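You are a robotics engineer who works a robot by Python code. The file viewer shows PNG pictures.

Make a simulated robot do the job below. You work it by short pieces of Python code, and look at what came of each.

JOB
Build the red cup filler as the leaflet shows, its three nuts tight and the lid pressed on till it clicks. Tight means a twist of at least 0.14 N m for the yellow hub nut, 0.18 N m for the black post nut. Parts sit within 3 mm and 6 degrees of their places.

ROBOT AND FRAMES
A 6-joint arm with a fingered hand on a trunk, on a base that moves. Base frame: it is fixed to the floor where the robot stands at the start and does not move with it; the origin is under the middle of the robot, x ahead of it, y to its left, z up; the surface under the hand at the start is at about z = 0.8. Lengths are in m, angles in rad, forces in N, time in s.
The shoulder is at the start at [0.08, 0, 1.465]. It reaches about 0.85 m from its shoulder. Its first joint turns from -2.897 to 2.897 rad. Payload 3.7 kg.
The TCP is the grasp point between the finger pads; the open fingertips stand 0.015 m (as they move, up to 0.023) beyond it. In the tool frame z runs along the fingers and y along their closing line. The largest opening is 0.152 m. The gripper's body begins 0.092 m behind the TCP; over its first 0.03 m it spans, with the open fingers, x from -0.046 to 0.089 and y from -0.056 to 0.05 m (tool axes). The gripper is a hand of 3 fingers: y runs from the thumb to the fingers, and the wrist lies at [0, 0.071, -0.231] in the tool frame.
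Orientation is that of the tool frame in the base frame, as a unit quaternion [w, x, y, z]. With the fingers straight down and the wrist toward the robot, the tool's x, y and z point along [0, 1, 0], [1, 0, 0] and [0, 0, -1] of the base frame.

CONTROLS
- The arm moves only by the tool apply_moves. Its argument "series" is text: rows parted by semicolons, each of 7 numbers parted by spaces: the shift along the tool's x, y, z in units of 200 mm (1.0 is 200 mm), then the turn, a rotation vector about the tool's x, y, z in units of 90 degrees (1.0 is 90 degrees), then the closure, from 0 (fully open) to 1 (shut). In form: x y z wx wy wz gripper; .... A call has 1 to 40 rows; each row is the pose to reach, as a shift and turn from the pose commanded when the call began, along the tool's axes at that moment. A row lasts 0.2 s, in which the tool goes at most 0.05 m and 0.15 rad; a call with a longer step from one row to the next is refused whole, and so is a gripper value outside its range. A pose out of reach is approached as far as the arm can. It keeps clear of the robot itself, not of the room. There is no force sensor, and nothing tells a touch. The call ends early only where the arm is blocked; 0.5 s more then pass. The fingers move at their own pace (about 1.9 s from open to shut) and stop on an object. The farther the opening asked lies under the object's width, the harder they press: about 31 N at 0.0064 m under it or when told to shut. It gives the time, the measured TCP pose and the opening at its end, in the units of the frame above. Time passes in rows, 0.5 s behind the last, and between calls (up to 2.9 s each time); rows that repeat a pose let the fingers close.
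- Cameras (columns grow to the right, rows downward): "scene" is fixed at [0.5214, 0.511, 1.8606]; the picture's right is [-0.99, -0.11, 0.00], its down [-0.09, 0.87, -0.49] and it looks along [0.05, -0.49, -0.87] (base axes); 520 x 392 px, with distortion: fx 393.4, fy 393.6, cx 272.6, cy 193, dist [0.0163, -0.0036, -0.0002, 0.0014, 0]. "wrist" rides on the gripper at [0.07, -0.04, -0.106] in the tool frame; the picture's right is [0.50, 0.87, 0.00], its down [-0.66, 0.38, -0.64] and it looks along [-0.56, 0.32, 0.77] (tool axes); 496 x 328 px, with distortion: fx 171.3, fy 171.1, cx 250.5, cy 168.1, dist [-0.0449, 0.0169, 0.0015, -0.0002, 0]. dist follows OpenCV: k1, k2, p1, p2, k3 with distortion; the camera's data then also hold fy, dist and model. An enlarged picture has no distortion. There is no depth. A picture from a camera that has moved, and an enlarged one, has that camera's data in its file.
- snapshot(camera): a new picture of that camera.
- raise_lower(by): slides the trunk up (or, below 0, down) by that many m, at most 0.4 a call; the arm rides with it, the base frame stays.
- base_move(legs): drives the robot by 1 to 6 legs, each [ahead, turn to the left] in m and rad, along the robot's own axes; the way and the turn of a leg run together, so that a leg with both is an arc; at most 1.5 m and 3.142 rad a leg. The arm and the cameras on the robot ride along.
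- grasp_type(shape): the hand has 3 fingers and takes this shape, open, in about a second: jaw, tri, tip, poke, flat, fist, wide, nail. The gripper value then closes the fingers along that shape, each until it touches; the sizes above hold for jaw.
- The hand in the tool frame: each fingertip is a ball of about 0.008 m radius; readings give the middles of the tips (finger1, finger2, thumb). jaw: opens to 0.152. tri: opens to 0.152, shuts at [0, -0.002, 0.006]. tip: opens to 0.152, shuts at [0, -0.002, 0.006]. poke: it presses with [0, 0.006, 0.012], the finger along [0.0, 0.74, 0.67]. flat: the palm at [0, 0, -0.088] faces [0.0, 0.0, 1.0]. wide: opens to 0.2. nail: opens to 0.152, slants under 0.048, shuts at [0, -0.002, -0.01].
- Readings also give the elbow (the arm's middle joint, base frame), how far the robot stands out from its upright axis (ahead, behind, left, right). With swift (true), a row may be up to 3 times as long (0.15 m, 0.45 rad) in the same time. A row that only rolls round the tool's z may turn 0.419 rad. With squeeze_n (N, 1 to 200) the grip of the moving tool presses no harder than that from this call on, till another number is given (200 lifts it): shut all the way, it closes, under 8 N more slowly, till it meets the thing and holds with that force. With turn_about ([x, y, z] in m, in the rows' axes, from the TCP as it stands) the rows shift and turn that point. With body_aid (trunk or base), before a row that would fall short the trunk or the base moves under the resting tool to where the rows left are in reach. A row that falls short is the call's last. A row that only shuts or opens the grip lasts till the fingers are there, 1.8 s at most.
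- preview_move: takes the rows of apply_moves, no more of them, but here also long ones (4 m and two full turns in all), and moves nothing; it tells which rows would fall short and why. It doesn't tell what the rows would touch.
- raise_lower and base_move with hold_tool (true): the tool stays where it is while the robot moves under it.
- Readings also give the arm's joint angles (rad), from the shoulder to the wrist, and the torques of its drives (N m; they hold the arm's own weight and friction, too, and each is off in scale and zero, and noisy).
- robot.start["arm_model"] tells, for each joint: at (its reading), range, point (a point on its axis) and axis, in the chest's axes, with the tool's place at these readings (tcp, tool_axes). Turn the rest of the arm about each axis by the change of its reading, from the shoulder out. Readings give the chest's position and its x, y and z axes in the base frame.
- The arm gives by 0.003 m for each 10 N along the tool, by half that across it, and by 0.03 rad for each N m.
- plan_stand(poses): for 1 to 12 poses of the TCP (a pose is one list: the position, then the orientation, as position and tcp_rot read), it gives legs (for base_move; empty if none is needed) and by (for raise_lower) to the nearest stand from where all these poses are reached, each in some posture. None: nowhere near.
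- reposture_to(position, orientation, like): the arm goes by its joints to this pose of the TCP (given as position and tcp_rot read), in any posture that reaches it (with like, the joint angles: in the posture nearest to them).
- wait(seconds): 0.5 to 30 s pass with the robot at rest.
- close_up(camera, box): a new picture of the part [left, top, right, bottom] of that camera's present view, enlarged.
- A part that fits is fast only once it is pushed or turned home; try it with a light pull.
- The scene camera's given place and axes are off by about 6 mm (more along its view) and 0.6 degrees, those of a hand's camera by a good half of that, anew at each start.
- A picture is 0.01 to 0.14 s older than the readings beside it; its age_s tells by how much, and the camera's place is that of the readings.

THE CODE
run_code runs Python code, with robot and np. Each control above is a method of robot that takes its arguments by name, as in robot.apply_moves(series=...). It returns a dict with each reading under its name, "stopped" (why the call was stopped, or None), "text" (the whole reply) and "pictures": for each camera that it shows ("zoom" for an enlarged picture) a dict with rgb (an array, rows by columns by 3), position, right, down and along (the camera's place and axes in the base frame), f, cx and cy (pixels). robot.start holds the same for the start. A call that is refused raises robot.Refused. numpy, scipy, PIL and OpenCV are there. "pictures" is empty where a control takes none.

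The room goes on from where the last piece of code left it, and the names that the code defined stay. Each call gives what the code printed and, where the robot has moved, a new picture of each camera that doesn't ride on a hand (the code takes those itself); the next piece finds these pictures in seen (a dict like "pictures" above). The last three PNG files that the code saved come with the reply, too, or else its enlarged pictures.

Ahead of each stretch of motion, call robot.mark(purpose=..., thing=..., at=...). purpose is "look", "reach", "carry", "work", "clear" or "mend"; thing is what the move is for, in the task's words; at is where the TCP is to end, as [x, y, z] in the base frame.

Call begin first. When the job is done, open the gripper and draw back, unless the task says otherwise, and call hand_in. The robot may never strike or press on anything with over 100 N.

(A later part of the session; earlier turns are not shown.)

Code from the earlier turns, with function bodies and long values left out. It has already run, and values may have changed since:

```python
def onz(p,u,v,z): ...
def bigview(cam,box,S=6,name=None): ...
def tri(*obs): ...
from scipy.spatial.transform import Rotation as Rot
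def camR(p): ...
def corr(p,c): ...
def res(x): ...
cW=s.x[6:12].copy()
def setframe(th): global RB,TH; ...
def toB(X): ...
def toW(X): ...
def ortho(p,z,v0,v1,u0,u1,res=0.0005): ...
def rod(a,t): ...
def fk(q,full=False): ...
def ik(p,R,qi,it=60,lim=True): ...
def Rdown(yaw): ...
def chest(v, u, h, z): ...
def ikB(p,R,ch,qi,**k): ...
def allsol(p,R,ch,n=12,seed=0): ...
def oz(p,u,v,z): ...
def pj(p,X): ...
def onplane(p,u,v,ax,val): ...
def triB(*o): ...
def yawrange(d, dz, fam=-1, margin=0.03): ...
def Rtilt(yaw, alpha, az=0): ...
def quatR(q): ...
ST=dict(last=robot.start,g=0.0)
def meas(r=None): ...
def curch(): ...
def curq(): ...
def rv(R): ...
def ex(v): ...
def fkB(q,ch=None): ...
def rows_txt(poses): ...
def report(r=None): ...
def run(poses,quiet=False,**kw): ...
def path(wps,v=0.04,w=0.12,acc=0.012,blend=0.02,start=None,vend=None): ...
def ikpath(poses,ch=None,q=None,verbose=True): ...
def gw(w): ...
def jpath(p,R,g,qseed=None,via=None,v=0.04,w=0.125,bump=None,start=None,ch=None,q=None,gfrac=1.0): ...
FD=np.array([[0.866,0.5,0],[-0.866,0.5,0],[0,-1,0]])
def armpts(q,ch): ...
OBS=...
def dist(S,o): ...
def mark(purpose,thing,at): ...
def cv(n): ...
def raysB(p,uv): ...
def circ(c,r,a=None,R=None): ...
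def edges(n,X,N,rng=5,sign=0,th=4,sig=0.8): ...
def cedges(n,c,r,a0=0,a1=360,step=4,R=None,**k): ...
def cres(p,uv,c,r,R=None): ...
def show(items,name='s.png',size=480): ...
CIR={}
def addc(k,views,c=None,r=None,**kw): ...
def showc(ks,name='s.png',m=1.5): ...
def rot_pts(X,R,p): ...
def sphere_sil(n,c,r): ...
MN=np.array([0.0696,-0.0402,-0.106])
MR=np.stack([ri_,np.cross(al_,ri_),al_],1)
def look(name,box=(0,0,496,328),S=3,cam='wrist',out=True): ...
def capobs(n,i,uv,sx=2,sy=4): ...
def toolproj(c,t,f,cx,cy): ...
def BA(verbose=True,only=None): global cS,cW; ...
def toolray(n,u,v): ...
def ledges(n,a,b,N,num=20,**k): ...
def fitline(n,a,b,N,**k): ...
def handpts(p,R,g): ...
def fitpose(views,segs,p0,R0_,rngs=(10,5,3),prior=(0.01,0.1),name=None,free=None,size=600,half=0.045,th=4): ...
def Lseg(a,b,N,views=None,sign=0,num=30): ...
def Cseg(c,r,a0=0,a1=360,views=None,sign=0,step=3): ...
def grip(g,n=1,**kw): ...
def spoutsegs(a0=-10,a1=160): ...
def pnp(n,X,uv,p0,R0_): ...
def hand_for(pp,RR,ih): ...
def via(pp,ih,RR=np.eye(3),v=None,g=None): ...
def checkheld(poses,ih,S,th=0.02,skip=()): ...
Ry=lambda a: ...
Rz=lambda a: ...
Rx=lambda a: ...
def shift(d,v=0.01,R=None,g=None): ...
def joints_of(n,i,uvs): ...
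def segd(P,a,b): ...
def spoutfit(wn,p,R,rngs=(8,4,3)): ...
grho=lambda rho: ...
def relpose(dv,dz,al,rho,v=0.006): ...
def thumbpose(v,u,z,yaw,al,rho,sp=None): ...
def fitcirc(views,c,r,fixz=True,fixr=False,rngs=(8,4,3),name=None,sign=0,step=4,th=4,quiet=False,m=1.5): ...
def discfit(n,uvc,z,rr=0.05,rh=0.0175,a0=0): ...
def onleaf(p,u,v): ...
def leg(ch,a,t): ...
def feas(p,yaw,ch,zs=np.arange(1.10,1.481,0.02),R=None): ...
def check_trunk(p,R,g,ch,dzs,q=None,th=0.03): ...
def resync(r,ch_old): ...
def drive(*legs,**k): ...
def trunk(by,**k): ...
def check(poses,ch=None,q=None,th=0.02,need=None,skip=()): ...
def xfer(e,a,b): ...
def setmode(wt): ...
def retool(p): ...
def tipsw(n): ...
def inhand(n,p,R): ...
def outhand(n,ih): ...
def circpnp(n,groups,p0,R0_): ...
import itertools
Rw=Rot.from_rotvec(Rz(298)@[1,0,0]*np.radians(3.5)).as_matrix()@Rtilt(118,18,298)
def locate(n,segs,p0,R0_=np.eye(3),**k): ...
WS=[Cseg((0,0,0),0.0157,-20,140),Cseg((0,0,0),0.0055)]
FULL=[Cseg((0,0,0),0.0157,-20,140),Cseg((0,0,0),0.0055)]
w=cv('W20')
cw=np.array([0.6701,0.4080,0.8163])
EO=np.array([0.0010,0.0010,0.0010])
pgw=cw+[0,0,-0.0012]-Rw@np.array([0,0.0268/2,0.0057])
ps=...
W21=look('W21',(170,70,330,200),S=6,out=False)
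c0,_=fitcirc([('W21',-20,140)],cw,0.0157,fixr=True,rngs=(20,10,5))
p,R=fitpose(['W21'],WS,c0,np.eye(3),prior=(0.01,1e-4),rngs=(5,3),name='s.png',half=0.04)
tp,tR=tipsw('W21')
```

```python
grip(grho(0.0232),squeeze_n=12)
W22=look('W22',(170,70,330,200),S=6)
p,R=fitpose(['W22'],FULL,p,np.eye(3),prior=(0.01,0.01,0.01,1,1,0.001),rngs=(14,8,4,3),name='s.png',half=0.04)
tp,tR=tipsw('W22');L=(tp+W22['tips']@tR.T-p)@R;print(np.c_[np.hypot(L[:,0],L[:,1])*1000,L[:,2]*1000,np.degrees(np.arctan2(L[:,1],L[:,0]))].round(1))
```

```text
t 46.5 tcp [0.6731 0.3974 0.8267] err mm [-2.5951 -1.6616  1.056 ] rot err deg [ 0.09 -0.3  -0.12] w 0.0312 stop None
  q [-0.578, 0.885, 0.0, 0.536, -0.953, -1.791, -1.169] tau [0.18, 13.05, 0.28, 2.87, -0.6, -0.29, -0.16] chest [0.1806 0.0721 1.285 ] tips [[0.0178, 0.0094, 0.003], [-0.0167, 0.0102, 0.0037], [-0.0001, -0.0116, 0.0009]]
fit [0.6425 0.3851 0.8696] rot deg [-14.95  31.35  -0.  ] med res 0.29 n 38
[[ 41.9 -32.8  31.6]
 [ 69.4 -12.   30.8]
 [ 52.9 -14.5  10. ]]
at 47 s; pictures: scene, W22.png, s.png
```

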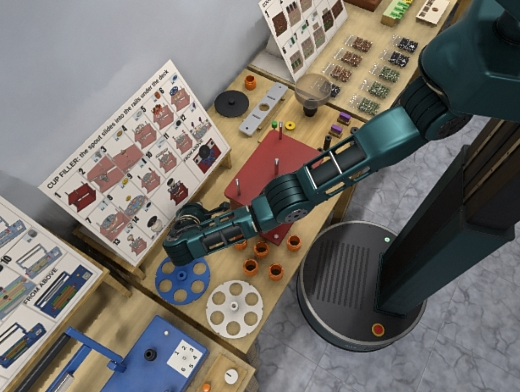

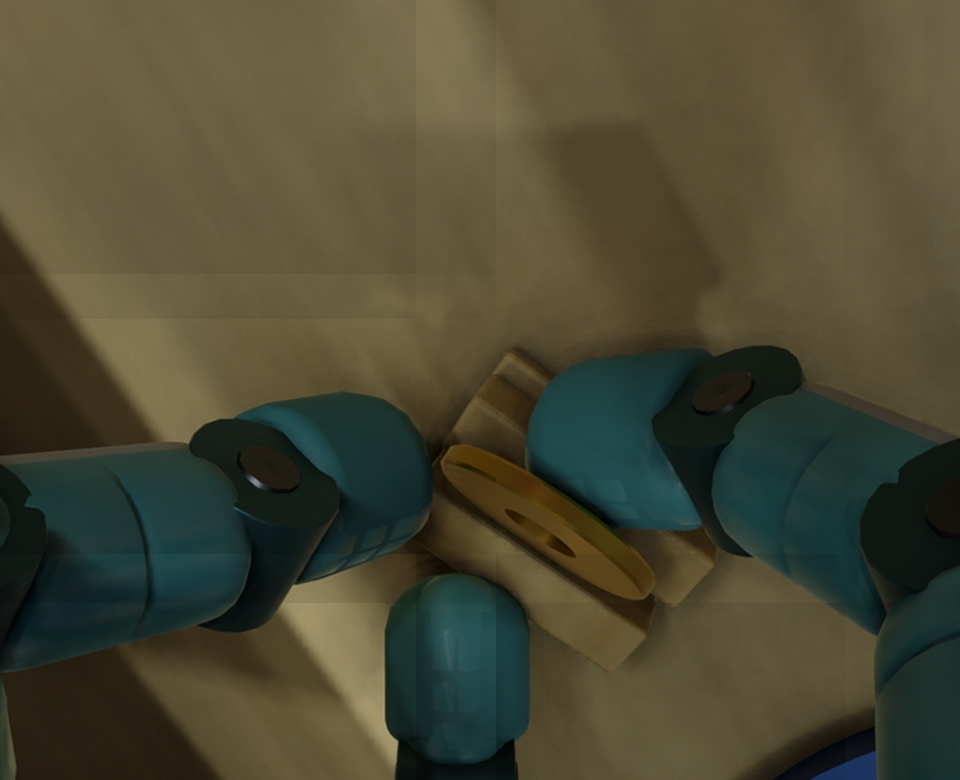

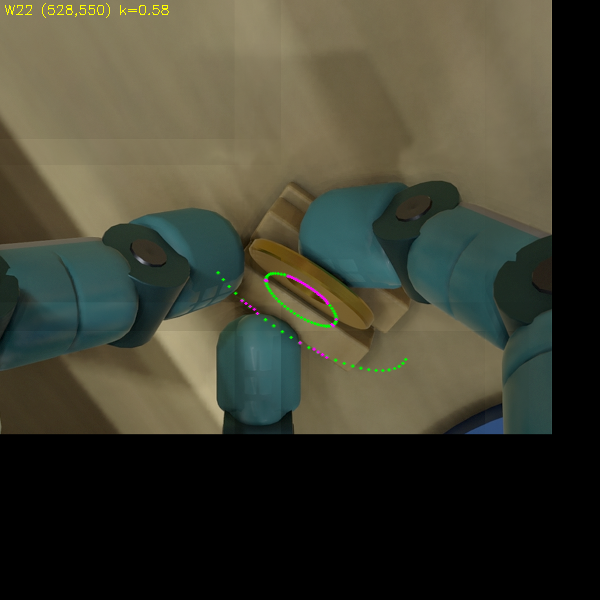

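```python
show([('W22',(545,520),150)],size=900)
```

```text
at 47 s; pictures: s.png
```

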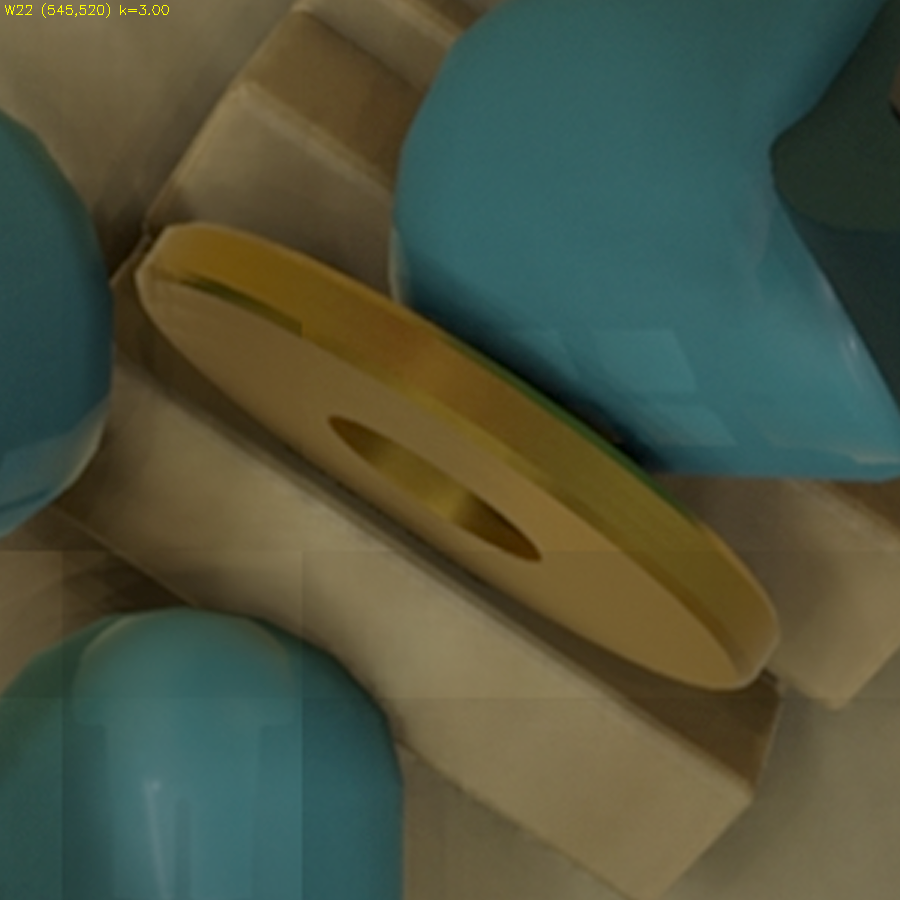

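```python
f=lambda L:[(545+(x-450)/3,520+(y-450)/3) for x,y in L]
G=[(f([(140,283),(152,315),(200,368),(300,448),(400,520),(500,590),(600,650),(700,686),(733,682),(715,637),(620,555),(500,460),(400,390),(300,337),(200,292),(157,279)]),0.0157,0),(f([(330,418),(380,470),(460,527),(538,558),(500,507),(420,452),(370,425)]),0.0055,0)]
for tl in (40,55,70):
    pw,Rw_=circpnp('W22',G,cw+[0,0,0.008],Rz(28)@Ry(tl)@Rz(-28))
    print(((pw-cw)@Rz(298)*1000).round(1),(Rw_[:,2]@Rz(298)).round(2))
tp,tR=tipsw('W22');T=tp+W22['tips']@tR.T;print(((T-cw)@Rz(298)*1000).round(1));print(((T-pw)@Rw_*1000).round(1))
print('bars',[((oz(cv('W22'),*q,0.8133)-cw)@Rz(298)*1000).round(1) for q in f([(243,85),(147,225),(835,708),(750,793),(115,365)])])
```

```text
res 12.63 [0.6271 0.374  0.8973] normal [0.7157 0.3763 0.5883] tilt 54.0 toward 28.0
[  9.8 -54.   81. ] [0.   0.81 0.59]
res 0.66 [0.666  0.4033 0.8214] normal [0.6611 0.3492 0.6641] tilt 48.4 toward 28.0
[ 2.3 -5.8  5.1] [0.   0.75 0.66]
res 12.26 [0.634  0.3791 0.8849] normal [0.7787 0.4231 0.4632] tilt 62.4 toward 29.0
[  8.6 -45.5  68.6] [-0.01  0.89  0.46]
[[  3.5 -19.4   2.7]
 [  3.   15.1   4.1]
 [ 22.8  -2.2  12.3]]
[[59.1 38.7 -7.4]
 [71.9 46.1 23.8]
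 [68.  21.4 12.2]]
bars [array([ 19.3, -12.4,  -3. ]), array([19.5, -3.5, -3. ]), array([-20.1,  -3.3,  -3. ]), array([-20. ,   3.5,  -3. ]), array([17.1,  4. , -3. ])]
at 47 s; pictures: none, as the robot has not moved
```

```python
grip(grho(0.034),squeeze_n=4)
W23=look('W23',(170,70,330,200),S=6)
```

```text
t 47.6 tcp [0.6731 0.3973 0.8263] err mm [-2.6858 -1.7036  0.656 ] rot err deg [ 0.09 -0.3  -0.12] w 0.0526 stop None
  q [-0.578, 0.885, 0.0, 0.534, -0.953, -1.791, -1.169] tau [0.48, 13.47, 0.57, 2.63, -0.73, -0.23, -0.1] chest [0.1808 0.0724 1.285 ] tips [[0.0308, 0.0168, 0.0054], [-0.0304, 0.0169, 0.0063], [-0.0002, -0.0339, 0.006]]
at 48 s; pictures: scene, W23.png
```

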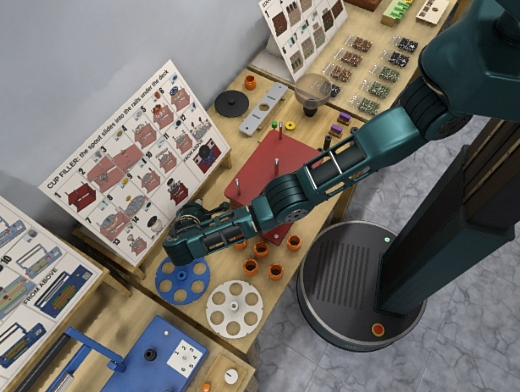

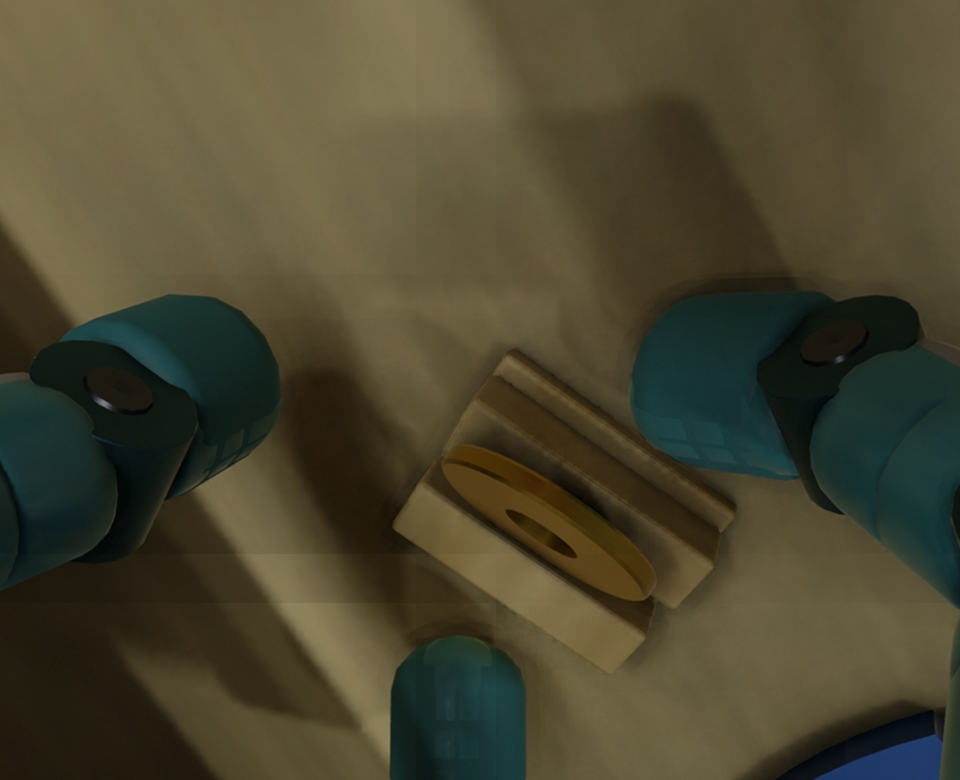

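```python
WF=[Cseg((0,0,0),0.0157),Cseg((0,0,0),0.0055)]
pw,Rw_=circpnp('W22',G,cw+[0,0,0.008],Rz(28)@Ry(55)@Rz(-28))
pw,Rw_=fitpose(['W23'],[Cseg((0,0,0),0.0157,-70,130),Cseg((0,0,0),0.0055)],pw,Rw_,rngs=(5,3,2),name='s.png',half=0.025,size=700,prior=(0.01,0.01,0.01,1,1,0.001))
RB_=Rz(298);print(((pw-cw)@RB_*1000).round(1),(Rw_[:,2]@RB_).round(3))
nW=Rw_[:,2];cm=pw-0.0015*nW
ax_=RB_[:,0]-nW*(RB_[:,0]@nW);ax_/=np.linalg.norm(ax_);upw=np.cross(nW,ax_);upw*=np.sign(upw[2])
OBS['bar1']=('r',cw+RB_@[-0.0002,-0.008,-0.007],RB_,np.array([0.0197,0.0047,0.004]));OBS['bar2']=('r',cw+RB_@[-0.0002,0.008,-0.007],RB_,np.array([0.0197,0.0047,0.004]))
def pinchpose(c,axis,lean,rho=0.0262):
    # thumb at +axis, finger2 at -axis; finger1 is the free one
    a=axis/np.linalg.norm(axis);z=np.array([0,0,-1.]);z=z-a*(z@a);z/=np.linalg.norm(z);z=ex(a*np.radians(lean))@z
    ta=(FD[2]-FD[1])/np.linalg.norm(FD[2]-FD[1]);tz=np.array([0,0,1.])
    R=np.stack([a,z,np.cross(a,z)],1)@np.stack([ta,tz,np.cross(ta,tz)],1).T
    return c-R@((FD[2]+FD[1])/2*rho+[0,0,0.006]),R
for sh,chi,upm,lean in [(0,0,4,0),(0,0,4,4),(0,0,4,7),(0,5,6,2),(-6,8,2,0),(-10,10,0,0),(-10,10,0,3),(-10,15,0,0)]:
    c=cm+ax_*sh/1000+upw*upm/1000;a=ax_*np.cos(np.radians(chi))+upw*np.sin(np.radians(chi))
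    p_,R_=pinchpose(c,a,lean);S=handpts(p_,R_,grho(0.029));T=p_+(0.0262*FD+[0,0,0.006])@R_.T
    print(sh,chi,upm,lean,'z',R_[:,2].round(2),{k:round(float(dist(S,OBS[k]).min()*1000),1) for k in ('shelf','leaf','deck','postL')},'bars',[round(float(min(dist(np.r_[t,0][None],OBS[k])[0] for k in ('bar1','bar2'))*1000),1) for t in T],feas(p_,0,curch(),zs=[1.285],R=R_))
```

```text
res 0.66 [0.666  0.4033 0.8214] normal [0.6611 0.3492 0.6641] tilt 48.4 toward 28.0
fit [0.665  0.4027 0.8227] rot deg [-22.14  41.47  -0.02] med res 0.23 n 184
[ 2.2 -7.   6.4] [-0.001  0.731  0.682]
0 0 4 0 z [ 0. -0. -1.] {'shelf': 2.9, 'leaf': 10.3, 'deck': 2.1, 'postL': 38.9} bars [39.1, 11.3, 12.5] [(1.28, 0.34)]
0 0 4 4 z [ 0.06  0.03 -1.  ] {'shelf': 4.6, 'leaf': 13.4, 'deck': -5.1, 'postL': 32.3} bars [38.3, 11.3, 12.5] [(1.28, 0.37)]
0 0 4 7 z [ 0.11  0.06 -0.99] {'shelf': 6.2, 'leaf': 16.0, 'deck': -10.2, 'postL': 28.3} bars [37.7, 11.3, 12.5] [(1.28, 0.4)]
0 5 6 2 z [ 0.06 -0.04 -1.  ] {'shelf': 5.3, 'leaf': 14.4, 'deck': -11.4, 'postL': 26.2} bars [40.3, 11.3, 15.2] [(1.28, 0.32)]
-6 8 2 0 z [ 0.04 -0.09 -0.99] {'shelf': 6.8, 'leaf': 15.5, 'deck': -11.0, 'postL': 30.0} bars [37.2, 9.8, 12.1] [(1.28, 0.29)]
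-10 10 0 0 z [ 0.05 -0.12 -0.99] {'shelf': 8.8, 'leaf': 17.6, 'deck': -4.1, 'postL': 31.4} bars [35.4, 11.6, 11.2] [(1.28, 0.29)]
-10 10 0 3 z [ 0.09 -0.1  -0.99] {'shelf': 10.9, 'leaf': 20.5, 'deck': -6.7, 'postL': 25.7} bars [35.0, 11.6, 11.2] [(1.28, 0.3)]
-10 15 0 0 z [ 0.06 -0.18 -0.98] {'shelf': 11.0, 'leaf': 19.8, 'deck': 5.9, 'postL': 33.8} bars [35.1, 10.6, 12.6] [(1.28, 0.26)]
at 48 s; pictures: s.png
```

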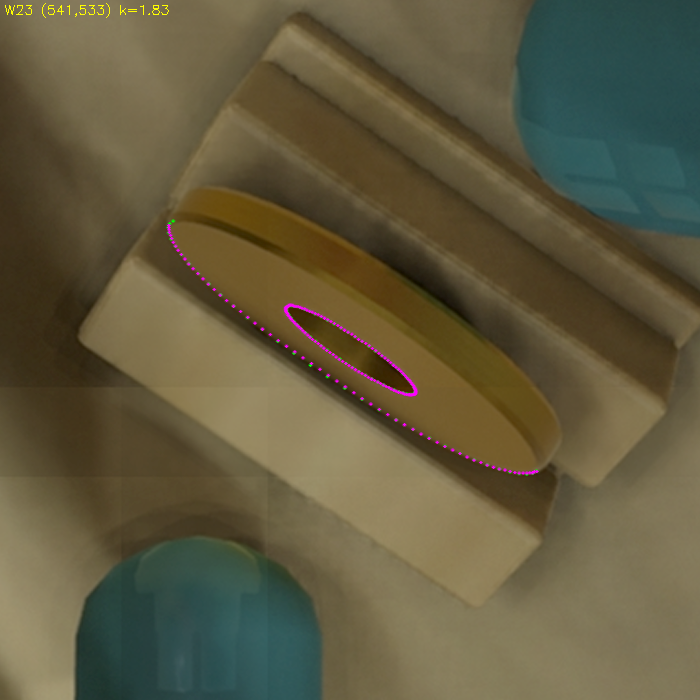

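```python
lens=MN+MR@cW[:3]
CAMP=np.array([[*(lens+MR@np.array([a,b,c])),0.002] for a in (-0.0087,0.0087) for b in (-0.0087,0,0.0087) for c in (-0.001,-0.01,-0.019)])
print('camera box span',(CAMP[:,:3].max(0)+0.002).round(3),(CAMP[:,:3].min(0)-0.002).round(3))
_hp=handpts
def handpts(p,R,g):
    S=_hp(p,R,g);C=CAMP.copy();C[:,:3]=p+C[:,:3]@R.T
    S[43]=C[0];return np.r_[S,C]
def part(j): return 'fing' if j<27 else 'palm' if j<43 else 'cam' if j<45 or 47<=j<65 else 'arm'
_dist=dist
def dist(S,o):
    if o[0]=='rb':
        X=S[:,:3];rr=o[3];lo=np.array(o[1])+[rr,rr,0];hi=np.array(o[2])-[rr,rr,0];d=np.maximum(lo-X,X-hi)
        d2=np.c_[np.linalg.norm(np.maximum(d[:,:2],0),axis=1)+np.minimum(d[:,:2].max(1),0)-rr,d[:,2]]
        return np.linalg.norm(np.maximum(d2,0),axis=1)+np.minimum(d2.max(1),0)-S[:,3]
    return _dist(S,o)
OBS['deck']=('rb',[0.4525,0.074,0.936],[0.628,0.3248,0.950],0.011)
def check(poses,ch=None,q=None,th=0.02,need=None,skip=()):
    ch=ch or curch();Q=ikpath(poses,ch,q);res={}
    for i,((p,R,g),qq) in enumerate(zip(poses,Q)):
        S=np.r_[handpts(p,R,g),armpts(qq,ch)]
        for n,o in OBS.items():
            if n in skip: continue
            d=dist(S,o);j=d.argmin()
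            if n not in res or d[j]<res[n][0]: res[n]=(d[j],i,part(j))
    print('  near:',{n:(round(float(v[0])*1000,1),v[1],v[2]) for n,v in res.items() if v[0]<th})
    if need is not None:
        assert min(v[0] for v in res.values())>need,'too near'
        for (p,R,g),qq in zip(poses,Q): assert np.linalg.norm(fkB(qq,ch)[0]-p)<5e-4,'ik'
    return Q
for sh,chi,upm,lean in [(0,0,3,0),(0,-2,3,2),(0,0,3,2),(0,2,4,0),(-3,0,3,0),(-8,15,0,0),(0,15,9,0)]:
    c=cm+ax_*sh/1000+upw*upm/1000;a=ax_*np.cos(np.radians(chi))+upw*np.sin(np.radians(chi))
    p_,R_=pinchpose(c,a,lean);S=handpts(p_,R_,grho(0.032));T=p_+(0.0262*FD+[0,0,0.006])@R_.T
    print(sh,chi,upm,lean,p_,{k:round(float(dist(S,OBS[k]).min()*1000),1) for k in ('shelf','leaf','deck','postL')},'bars',[round(float(min(dist(np.r_[t,0][None],OBS[k])[0] for k in ('bar1','bar2'))*1000),1) for t in T])
```

```text
camera box span [ 0.093 -0.026 -0.101] [ 0.059 -0.057 -0.13 ]
0 0 3 0 [0.6506 0.3951 0.8298] {'shelf': 2.2, 'leaf': 9.9, 'deck': 6.6, 'postL': 44.0} bars [38.2, 10.5, 11.9]
0 -2 3 2 [0.6507 0.3946 0.8294] {'shelf': 2.6, 'leaf': 10.7, 'deck': 6.8, 'postL': 44.0} bars [37.8, 11.1, 11.3]
0 0 3 2 [0.6505 0.395  0.8294] {'shelf': 3.1, 'leaf': 11.3, 'deck': 2.8, 'postL': 40.2} bars [37.8, 10.5, 11.9]
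0 2 4 0 [0.6498 0.3952 0.8306] {'shelf': 2.4, 'leaf': 10.5, 'deck': 2.1, 'postL': 39.5} bars [39.1, 10.7, 13.0]
-3 0 3 0 [0.6492 0.3977 0.8298] {'shelf': 3.3, 'leaf': 11.0, 'deck': 5.2, 'postL': 42.6} bars [38.2, 11.1, 10.8]
-8 15 0 0 [0.6474 0.4064 0.8275] {'shelf': 9.5, 'leaf': 18.5, 'deck': 10.5, 'postL': 31.6} bars [35.1, 8.7, 12.6]
0 15 9 0 [0.6458 0.3964 0.8341] {'shelf': 10.4, 'leaf': 17.8, 'deck': 5.9, 'postL': 22.9} bars [42.9, 10.6, 20.5]
at 48 s; pictures: none, as the robot has not moved
```

```python
c=cm+upw*0.003;a=ax_*np.cos(np.radians(-1))+upw*np.sin(np.radians(-1))
pP,RP=pinchpose(c,a,1.0);print(pP)
OBS['washer']=('r',cm,np.stack([ax_,upw,nW],1),np.array([0.0145,0.0145,0.0015]))
tp,tR=tipsw('W23');EO=ST['p']-tp;print(EO*1000)
hv=pP+[-0.006,0.001,0.030]
ps=path([shift([-0.003,-0.001,0.008],0.008),(np.array([0.650,0.397,0.858])+EO,Rot.from_rotvec(0.35*rv(RP@ST['R'].T)).as_matrix()@ST['R'],grho(0.032),0.03),(hv+EO*0.6,RP,grho(0.031),0.03)],blend=0.004)
Q=check([(p_-EO,R_,g) for p_,R_,g in ps],th=0.012,need=-0.0005,skip=('bar1','bar2'))
run(ps)
W24=look('W24',(170,70,330,200),S=6)
```

```text
[0.6507 0.3949 0.8296]
[2.0904 2.1713 0.1534]
rows 10 ik err 2e-05 limit margin 0.134 max step 0.17 end q [-0.48  0.56  0.    1.44 -0.68 -1.74 -2.  ]
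  near: {'table': (8.6, 0, 'fing'), 'deck': (9.3, 9, 'cam'), 'postL': (9.9, 5, 'cam'), 'leaf': (5.9, 9, 'fing'), 'shelf': (3.7, 9, 'fing'), 'washer': (9.8, 0, 'fing')}
t 49.9 tcp [0.6433 0.3952 0.8606] err mm [-2.635  -1.9307  0.9078] rot err deg [ 0.01 -0.16 -0.27] w 0.0466 stop None
  q [-0.49, 0.56, 0.0, 1.431, -0.688, -1.74, -1.991] tau [0.9, 10.8, 0.31, 2.99, -0.48, 0.33, -0.22] chest [0.1808 0.0724 1.285 ] tips [[0.0269, 0.016, 0.0061], [-0.0271, 0.0164, 0.0061], [0.0004, -0.0312, 0.0059]]
at 50 s; pictures: scene, W24.png
```

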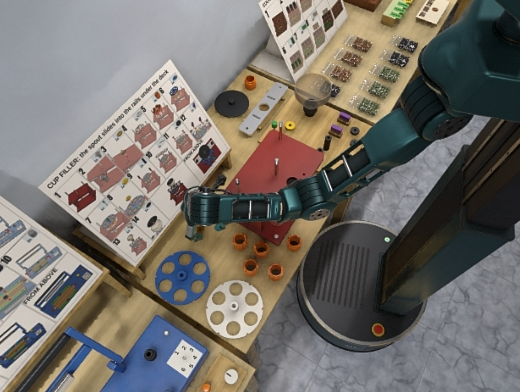

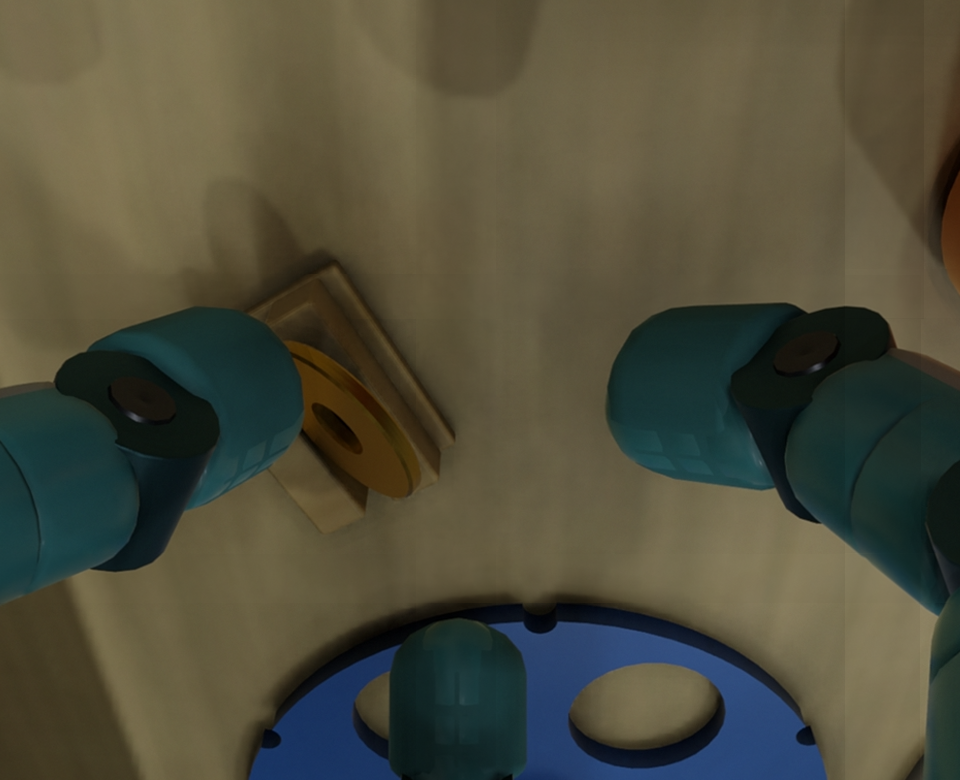

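```python
print(oz(cv('W24'),336,262,0.801),'corner ref',oz(cv('W23'),510,351,0.801))
c,r=fitcirc(['W24'],oz(cv('W24'),646,714,0.8057),0.018,rngs=(6,3));print('blue hole ref',CIR['bh90']['c'])
p,R=fitpose(['W24'],[Cseg((0,0,0),0.0157,40,130),Cseg((0,0,0),0.0055)],pw,Rw_,rngs=(10,5,3),name='s.png',half=0.025,size=600,prior=(0.003,0.003,0.003,0.02,0.02,0.001))
print('washer shift',(p-pw)*1000)
tp,tR=tipsw('W24');print(tp,np.degrees(rv(RP@tR.T)))
```

```text
[0.6653 0.3837 0.801 ] corner ref [0.6658 0.3838 0.801 ]
circ [0.605  0.4922 0.8057] dia 36.15 res 0.16 n 90
blue hole ref [0.6054 0.492  0.805 ]
fit [0.6647 0.4022 0.8233] rot deg [-22.57  40.92  -0.3 ] med res 0.15 n 135
washer shift [-0.3237 -0.5416  0.5983]
[0.6437 0.3949 0.8597] [-0.0284  0.2827  0.2747]
at 50 s; pictures: s.png
```

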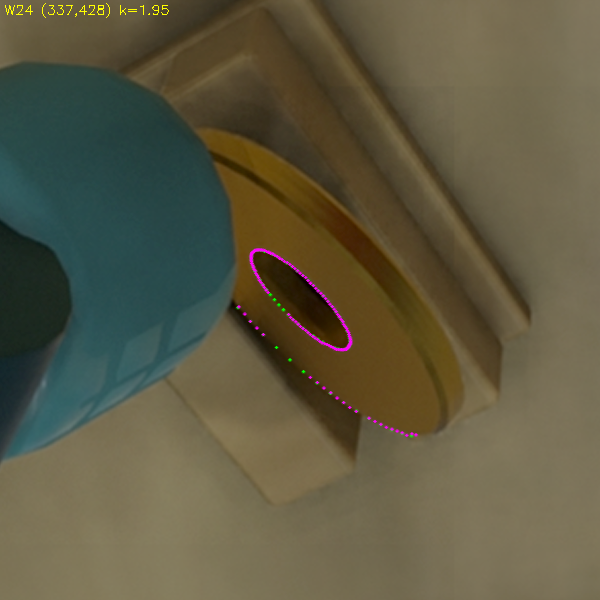

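```python
EO=ST['p']-tp+0.5*(p-pw)
ps=path([(pP+EO+[-0.0025,0.0005,0.012],RP,None,0.01),(pP+EO+[-0.0003,0,0.0003],RP,None,0.004)],blend=0.003)
Q=check([(p_-EO,R_,g) for p_,R_,g in ps],th=0.012,need=-0.0005,skip=('bar1','bar2','washer'))
run(ps)
W25=look('W25',(170,70,330,200),S=6)
p,R=fitpose(['W25'],[Cseg((0,0,0),0.0157,10,130),Cseg((0,0,0),0.0055)],pw,Rw_,rngs=(14,8,4,3),name='s.png',half=0.035,size=600,prior=(0.003,0.003,0.003,0.02,0.02,0.001))
tp,tR=tipsw('W25');WFm=np.stack([ax_,upw,nW],1);print('tips at pinch (along, up-slope, normal)',((tp+(W25['tips']-0.005*FD)@tR.T-(p-0.0015*nW))@WFm*1000).round(1))
```

```text
rows 6 ik err 0.0 limit margin 0.287 max step 0.03 end q [-0.47  0.55  0.    1.34 -0.67 -1.65 -1.94]
  near: {'deck': (-0.1, 5, 'arm'), 'legL': (5.0, 5, 'arm'), 'leaf': (5.6, 0, 'fing'), 'shelf': (-1.0, 2, 'fing')}
Traceback (most recent call last):
  File "code85", line 4, in <module>
    Q=check([(p_-EO,R_,g) for p_,R_,g in ps],th=0.012,need=-0.0005,skip=('bar1','bar2','washer'))
  File "code82", line 28, in check
    assert min(v[0] for v in res.values())>need,'too near'
           ^^^^^^^^^^^^^^^^^^^^^^^^^^^^^^^^^^^^
AssertionError: too near
at 50 s; pictures: none, as the robot has not moved
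```

```python
from scipy.optimize import minimize
def clr(p_,R_,g,ks=('shelf','leaf','deck','postL')):
    S=handpts(p_,R_,g);return np.array([dist(S,OBS[k]).min() for k in ks])*1000
best=[]
for chi,upm,lean in itertools.product((-6,-3,0,3,6,10),(2,3,4,5),(-6,-4,-2,0,2)):
    c=cm+upw*upm/1000;a=ax_*np.cos(np.radians(chi))+upw*np.sin(np.radians(chi));p_,R_=pinchpose(c,a,lean)
    T=p_+(0.0262*FD+[0,0,0.006])@R_.T;b=min(min(dist(np.r_[t,0][None],OBS[k])[0] for k in ('bar1','bar2')) for t in T)
    if b>0.0095: best.append((round(clr(p_,R_,grho(0.031)).min(),1),chi,upm,lean))
print(sorted(best,reverse=True)[:8])
WAY=[]
for dz in (0.004,0.008,0.014,0.021):
    def cost(x):
        R_=ex(x[2:]*0.01)@RP;p_=pP+[x[0]/1000,x[1]/1000,dz];S=handpts(p_,R_,grho(0.031))
        cw_=min(dist(S[:27],OBS[k]).min() for k in ('washer','bar1','bar2'))*1000
        return -min(clr(p_,R_,grho(0.031)).min(),cw_+3,6)+0.01*(x@x)
    s=min((minimize(cost,x0,method='Nelder-Mead',options=dict(maxiter=400,initial_simplex=np.vstack([x0,x0+2*np.eye(5)]))) for x0 in (np.array([-4,0,0,2,0.]),np.array([-4,2,-4,2,0.]))),key=lambda s:s.fun)
    x=s.x;WAY.append((pP+[x[0]/1000,x[1]/1000,dz],ex(x[2:]*0.01)@RP));print(dz,x.round(1),clr(*WAY[-1],grho(0.031)).round(1))
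print(feas(pP,0,curch(),zs=np.arange(1.28,1.40,0.02),R=RP))
```

```text
[(np.float64(3.4), 0, 2, 2), (np.float64(3.0), -3, 5, 2), (np.float64(2.8), 0, 3, 2), (np.float64(2.5), 0, 4, 0), (np.float64(2.5), -3, 4, 2), (np.float64(2.3), 0, 5, 0), (np.float64(2.3), 0, 3, 0), (np.float64(2.2), 0, 4, 2)]
0.004 [-7.2 -3.4  3.6  5.7  0.3] [ 6.  13.1  6.  44. ]
0.008 [-10.3  -5.2   4.    8.8   0.4] [ 6.  12.9  6.  44.4]
0.014 [-10.8  -3.5  -0.5   2.9   6. ] [ 4.5 12.6  4.5 41.8]
0.021 [-7.6  1.  -7.3 -2.7 -1.6] [ 6.   9.2  6.  31.6]
[(1.28, 0.34), (1.3, 0.4), (1.32, 0.45), (1.34, 0.51), (1.36, 0.57), (1.38, 0.64)]
at 50 s; pictures: none, as the robot has not moved
```

```python
trunk(0.05,hold_tool=True)
W24b=look('W24b',(170,70,330,200),S=6,out=False)
p,R=fitpose(['W24b'],[Cseg((0,0,0),0.0157,40,130),Cseg((0,0,0),0.0055)],pw,Rw_,rngs=(10,5,3),prior=(0.003,0.003,0.003,0.02,0.02,0.001))
tp,tR=tipsw('W24b');print(tp,np.degrees(rv(RP@tR.T)),(p-pw)*1000)
ST['p'],ST['R']=tp.copy(),tR.copy()
c=cm+upw*0.0025;pP,RP=pinchpose(c,ax_,0.8)
def wy(dv,du,dz,w,v): return (pP+np.array([dv,du,dz])/1000,ex(np.array(w,float))@RP,None,v)
WIN=[wy(-7.5,1,21,[-0.06,-0.01,0],0.01),wy(-9,-1.5,12,[-0.03,0.05,0],0.01),wy(-6.5,-2,5,[0,0.045,0],0.008),wy(0,0,0,[0,0,0],0.005)]
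ps=path(WIN,blend=0.003)
for p_,R_,g in ps: print((p_-pP).round(4)*1000,clr(p_,R_,g).round(1),round(min(dist(handpts(p_,R_,g)[:27],OBS[k]).min() for k in ('washer','bar1','bar2'))*1000,1))
Q=check(ps,th=0.015,skip=('bar1','bar2','washer'))
```

```text
t 51.4 tcp [0.6437 0.3964 0.8579] err mm [-2.1964 -0.7358 -1.7922] rot err deg [ 0.01 -0.16 -0.42] w 0.0466 stop None
  q [-0.49, 0.529, 0.0, 1.295, -0.675, -1.611, -1.883] tau [-0.2, 10.41, 0.19, 2.98, -0.58, 0.24, -0.07] chest [0.1816 0.071  1.3343] tips [[0.0269, 0.016, 0.0061], [-0.0271, 0.0164, 0.0061], [0.0004, -0.0312, 0.0059]]
fit [0.6647 0.4027 0.8234] rot deg [-22.63  41.13  -0.28] med res 0.15 n 142
[0.6437 0.3959 0.8583] [-0.043   0.2136  0.339 ] [-0.2841 -0.0539  0.692 ]
[-7.3  0.8 26.6] [ 4.2  6.9  7.3 35.4] 10.5
[-7.4  0.9 23.6] [ 4.6  7.6  6.6 34.6] 8.5
[-7.6  0.8 20.6] [ 4.8  8.5  5.2 34.3] 6.3
[-8.2 -0.1 16.9] [ 4.3 10.3  1.4 36.5] 3.4
[-8.8 -1.2 13.2] [ 3.8 11.6  1.5 38.7] 1.5
[-7.8 -1.7  8.6] [ 3.5 11.4  3.1 40.4] 1.7
[-5.9 -1.8  4.7] [ 4.  11.7  4.2 41.9] 2.6
[-4.  -1.2  3. ] [ 3.6 11.3  4.6 42.2] 3.0
[-2.  -0.6  1.5] [ 3.2 10.9  5.  42.5] 3.5
[-0. -0.  0.] [ 2.8 10.6  5.4 42.7] 2.3
rows 10 ik err 0.0 limit margin 0.396 max step 0.04 end q [-0.48  0.54  0.    1.15 -0.68 -1.52 -1.81]
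  near: {'table': (12.6, 9, 'fing'), 'deck': (1.4, 3, 'cam'), 'legL': (14.6, 3, 'cam'), 'leaf': (6.9, 0, 'fing'), 'shelf': (2.8, 9, 'fing')}
at 51 s; pictures: scene, 541_zoom.png, 542_zoom.png, 543_zoom.png
```

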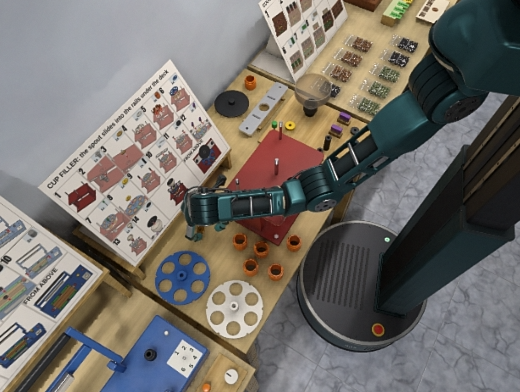

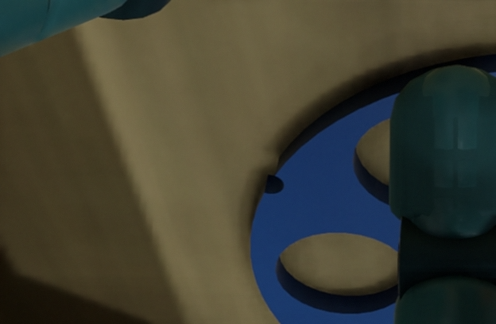

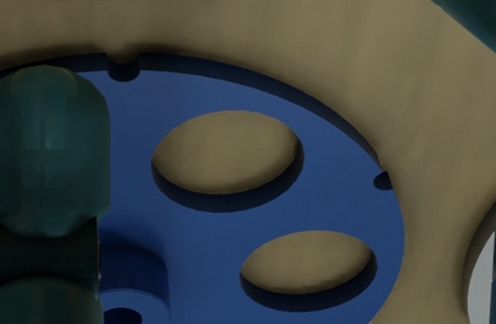

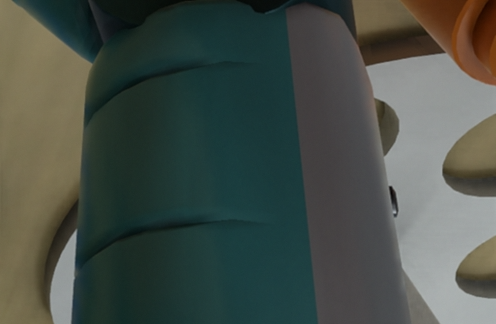

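```python
WIN=[wy(-8,0.5,21,[-0.05,0.02,0],0.01),wy(-9.5,-2,12,[-0.015,0.075,0],0.01),wy(-6.5,-2,5,[0,0.05,0],0.008),wy(0,0,0,[0,0,0],0.005)]
ps=path(WIN,blend=0.003)
for p_,R_,g in ps: print((p_-pP).round(4)*1000,clr(p_,R_,g).round(1),round(min(dist(handpts(p_,R_,g)[:27],OBS[k]).min() for k in ('washer','bar1','bar2'))*1000,1))
Q=check(ps,th=0.015,skip=('bar1','bar2','washer'),need=0.002)
run(ps)
W25=look('W25',(170,70,330,200),S=6)
p,R=fitpose(['W25'],[Cseg((0,0,0),0.0157,10,130),Cseg((0,0,0),0.0055)],pw,Rw_,rngs=(14,8,4,3),name='s.png',half=0.035,size=600,prior=(0.003,0.003,0.003,0.02,0.02,0.001))
tp,tR=tipsw('W25');WFm=np.stack([ax_,upw,nW],1);print('tips at pinch (along, up-slope, normal)',((tp+(W25['tips']-0.005*FD)@tR.T-(p-0.0015*nW))@WFm*1000).round(1))
```

```text
[-7.4  0.6 26.3] [ 4.   6.7  7.2 36.4] 10.0
[-7.8  0.5 23.1] [ 4.   7.4  6.3 36.8] 7.5
[-8.2  0.1 19.7] [ 3.8  8.8  4.4 37.8] 4.7
[-8.9 -0.9 15.9] [ 3.4 11.   2.6 39.7] 2.1
[-9.2 -1.9 11.9] [ 3.3 10.8  4.1 41.5] 1.2
[-7.3 -2.   6.8] [ 3.8 11.4  4.5 42.1] 2.1
[-5.3 -1.6  4.1] [ 3.9 11.5  4.8 42.5] 2.7
[-3.5 -1.1  2.7] [ 3.5 11.1  5.  42.6] 3.1
[-1.8 -0.5  1.4] [ 3.2 10.8  5.2 42.7] 3.5
[-0. -0.  0.] [ 2.8 10.6  5.4 42.7] 2.3
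rows 10 ik err 0.0 limit margin 0.393 max step 0.05 end q [-0.48  0.54  0.    1.15 -0.68 -1.52 -1.81]
  near: {'table': (12.6, 9, 'fing'), 'deck': (2.6, 3, 'cam'), 'leaf': (6.7, 0, 'fing'), 'shelf': (2.8, 9, 'fing')}
t 53.7 tcp [0.6507 0.3956 0.8325] err mm [-0.1517  0.3575  3.2191] rot err deg [-0.22  0.07  0.04] w 0.0466 stop None
  q [-0.483, 0.55, 0.0, 1.148, -0.684, -1.522, -1.815] tau [0.02, 10.3, 0.35, 2.86, -0.48, 0.22, -0.06] chest [0.1816 0.071  1.3343] tips [[0.0269, 0.016, 0.0061], [-0.0271, 0.0164, 0.0061], [0.0004, -0.0312, 0.0059]]
fit [0.6651 0.4026 0.8247] rot deg [-22.55  41.11  -0.25] med res 0.11 n 111
tips at pinch (along, up-slope, normal) [[ -0.9  28.7 -29. ]
 [-23.9   2.5  -0.1]
 [ 22.4   2.6  -0. ]]
at 54 s; pictures: scene, W25.png, s.png
```

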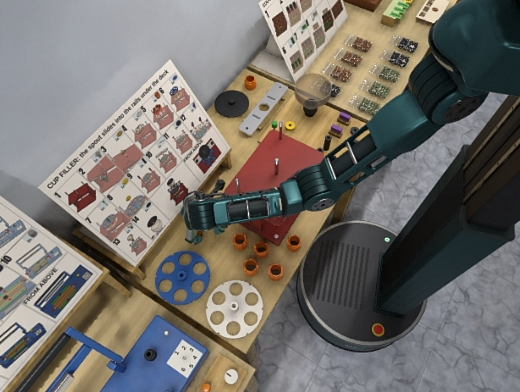

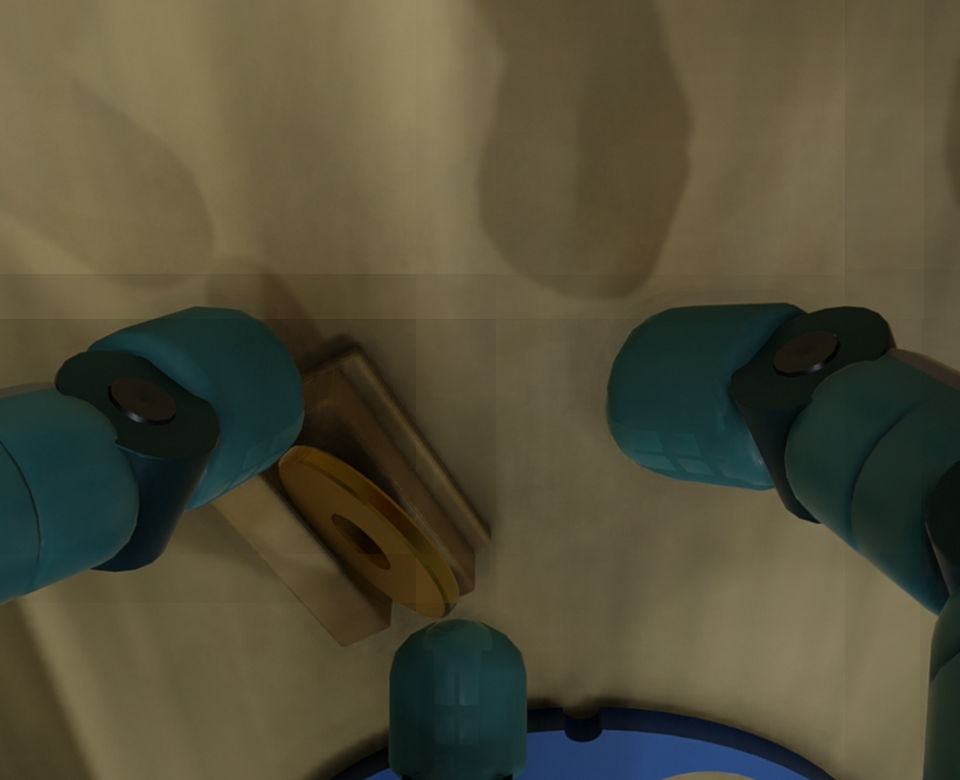

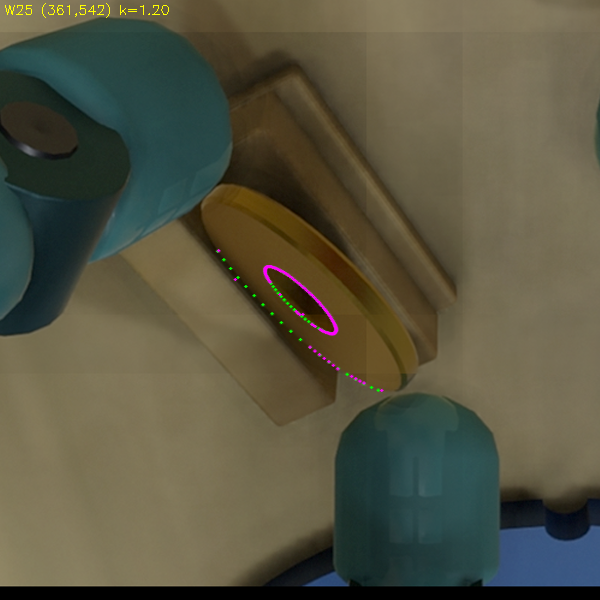

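```python
grip(grho(0.0235),squeeze_n=4)
W26=look('W26',(170,70,330,200),S=6)
p,R=fitpose(['W26'],[Cseg((0,0,0),0.0157,10,130),Cseg((0,0,0),0.0055)],p,R,rngs=(14,8,4,3),name='s.png',half=0.035,size=600,prior=(0.003,0.003,0.003,0.05,0.05,0.001))
tp,tR=tipsw('W26');print('tips (along, up-slope, normal)',((tp+W26['tips']@tR.T-(p-0.0015*nW))@WFm*1000).round(1))
```

```text
t 54.8 tcp [0.6505 0.3955 0.8325] err mm [-0.3332  0.2735  3.2191] rot err deg [-0.14 -0.02  0.04] w 0.0365 stop None
  q [-0.483, 0.55, 0.0, 1.148, -0.686, -1.522, -1.815] tau [0.33, 10.89, 0.16, 2.81, -0.57, 0.18, -0.12] chest [0.1816 0.071  1.3343] tips [[0.0196, 0.0117, 0.0052], [-0.0209, 0.0117, 0.0062], [0.0003, -0.0259, 0.0058]]
fit [0.6646 0.4017 0.825 ] rot deg [-21.46  39.09  -0.26] med res 0.14 n 109
tips (along, up-slope, normal) [[ -1.4  26.5 -25.7]
 [-21.7   2.1  -0.4]
 [ 21.5   2.1   0.2]]
at 55 s; pictures: scene, W26.png, s.png
```

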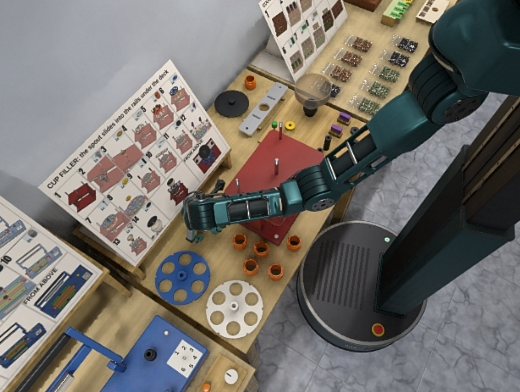

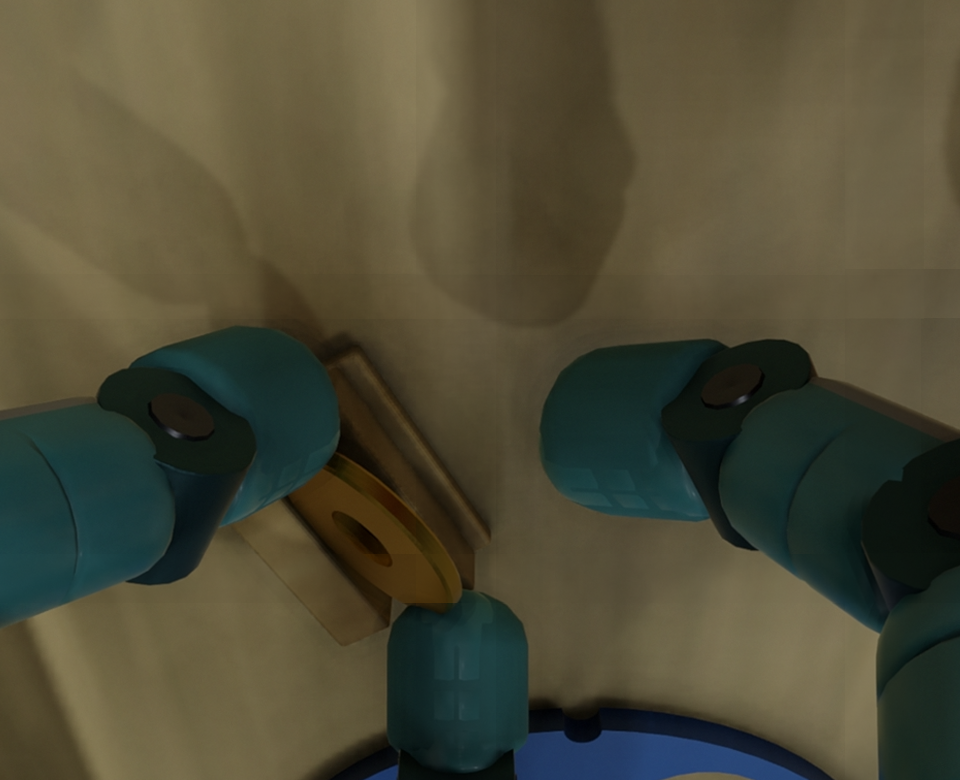

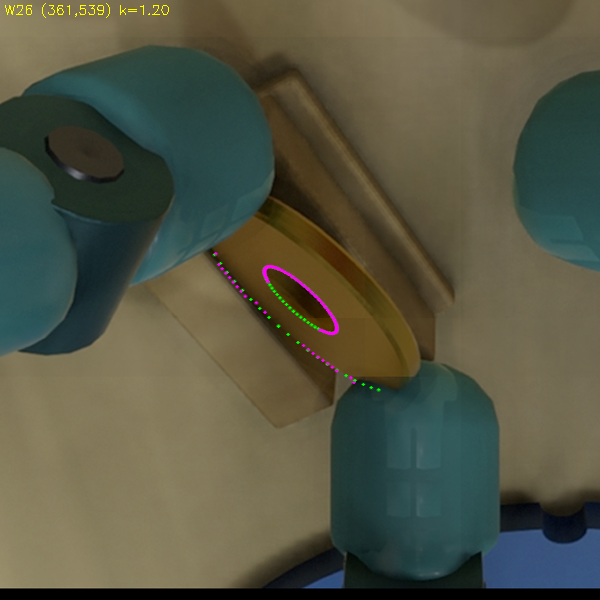

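```python
ihW=inhand('W26',p,R)
grip(grho(0.0205),squeeze_n=4)
W27=look('W27',(170,70,330,200),S=6)
```

```text
t 55.1 tcp [0.6506 0.3955 0.8325] err mm [-0.2424  0.3155  3.2191] rot err deg [-0.14 -0.02  0.04] w 0.0358 stop None
  q [-0.483, 0.55, 0.0, 1.148, -0.686, -1.522, -1.815] tau [-0.08, 10.99, -0.07, 2.87, -0.54, 0.17, -0.08] chest [0.1816 0.071  1.3343] tips [[0.018, 0.0105, 0.0051], [-0.0209, 0.0117, 0.0062], [0.0003, -0.0259, 0.0058]]
at 55 s; pictures: scene, W27.png
```

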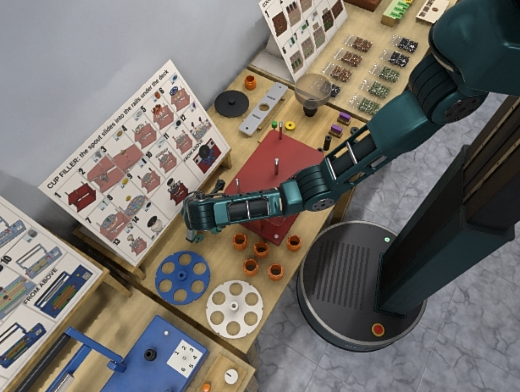

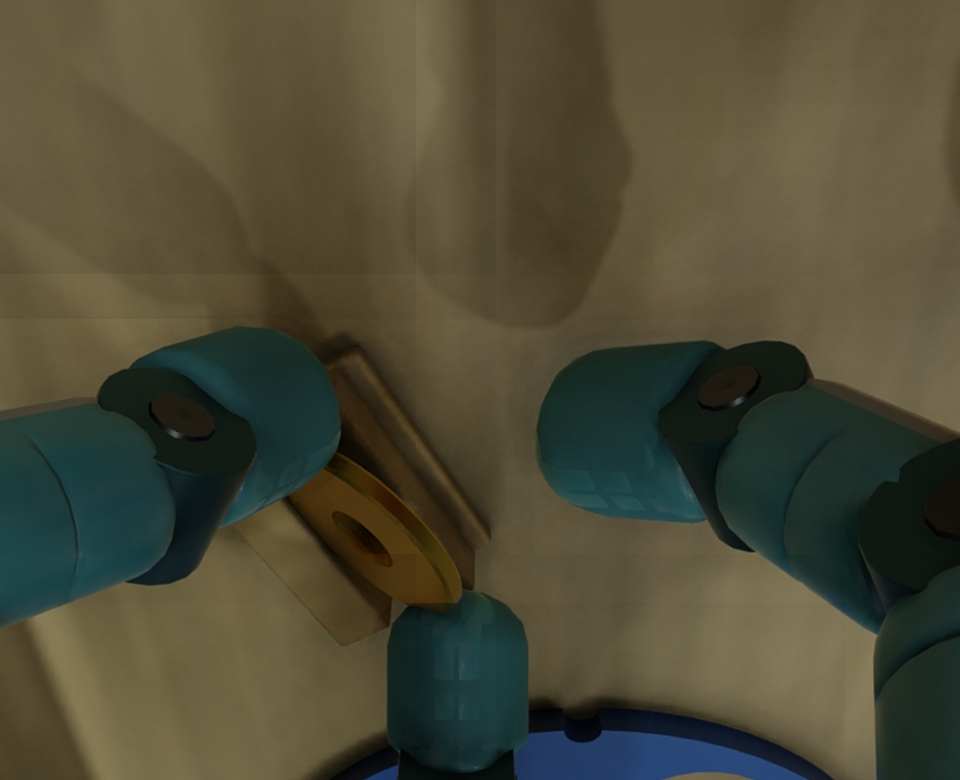

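```python
mark('carry','washer',[0.5377,0.1991,1.0])
o=np.array([0,0,-0.0015])
ps=path([(w_[0]+o,w_[1],None,0.005) for w_ in (WIN[2],WIN[1])],blend=0.002)
run(ps)
W28=look('W28',(170,70,330,200),S=6)
```

```text
t 56.8 tcp [0.6424 0.394  0.8403] err mm [1.0668 0.7275 0.5191] rot err deg [-0.06  0.04  0.05] w 0.0347 stop None
  q [-0.471, 0.574, 0.0, 1.155, -0.641, -1.593, -1.876] tau [0.14, 11.05, 0.57, 2.93, -0.5, 0.1, -0.1] chest [0.1816 0.071  1.3343] tips [[0.0186, 0.0097, 0.0048], [-0.022, 0.0119, 0.007], [-0.0002, -0.0259, 0.0061]]
at 57 s; pictures: scene, W28.png
```

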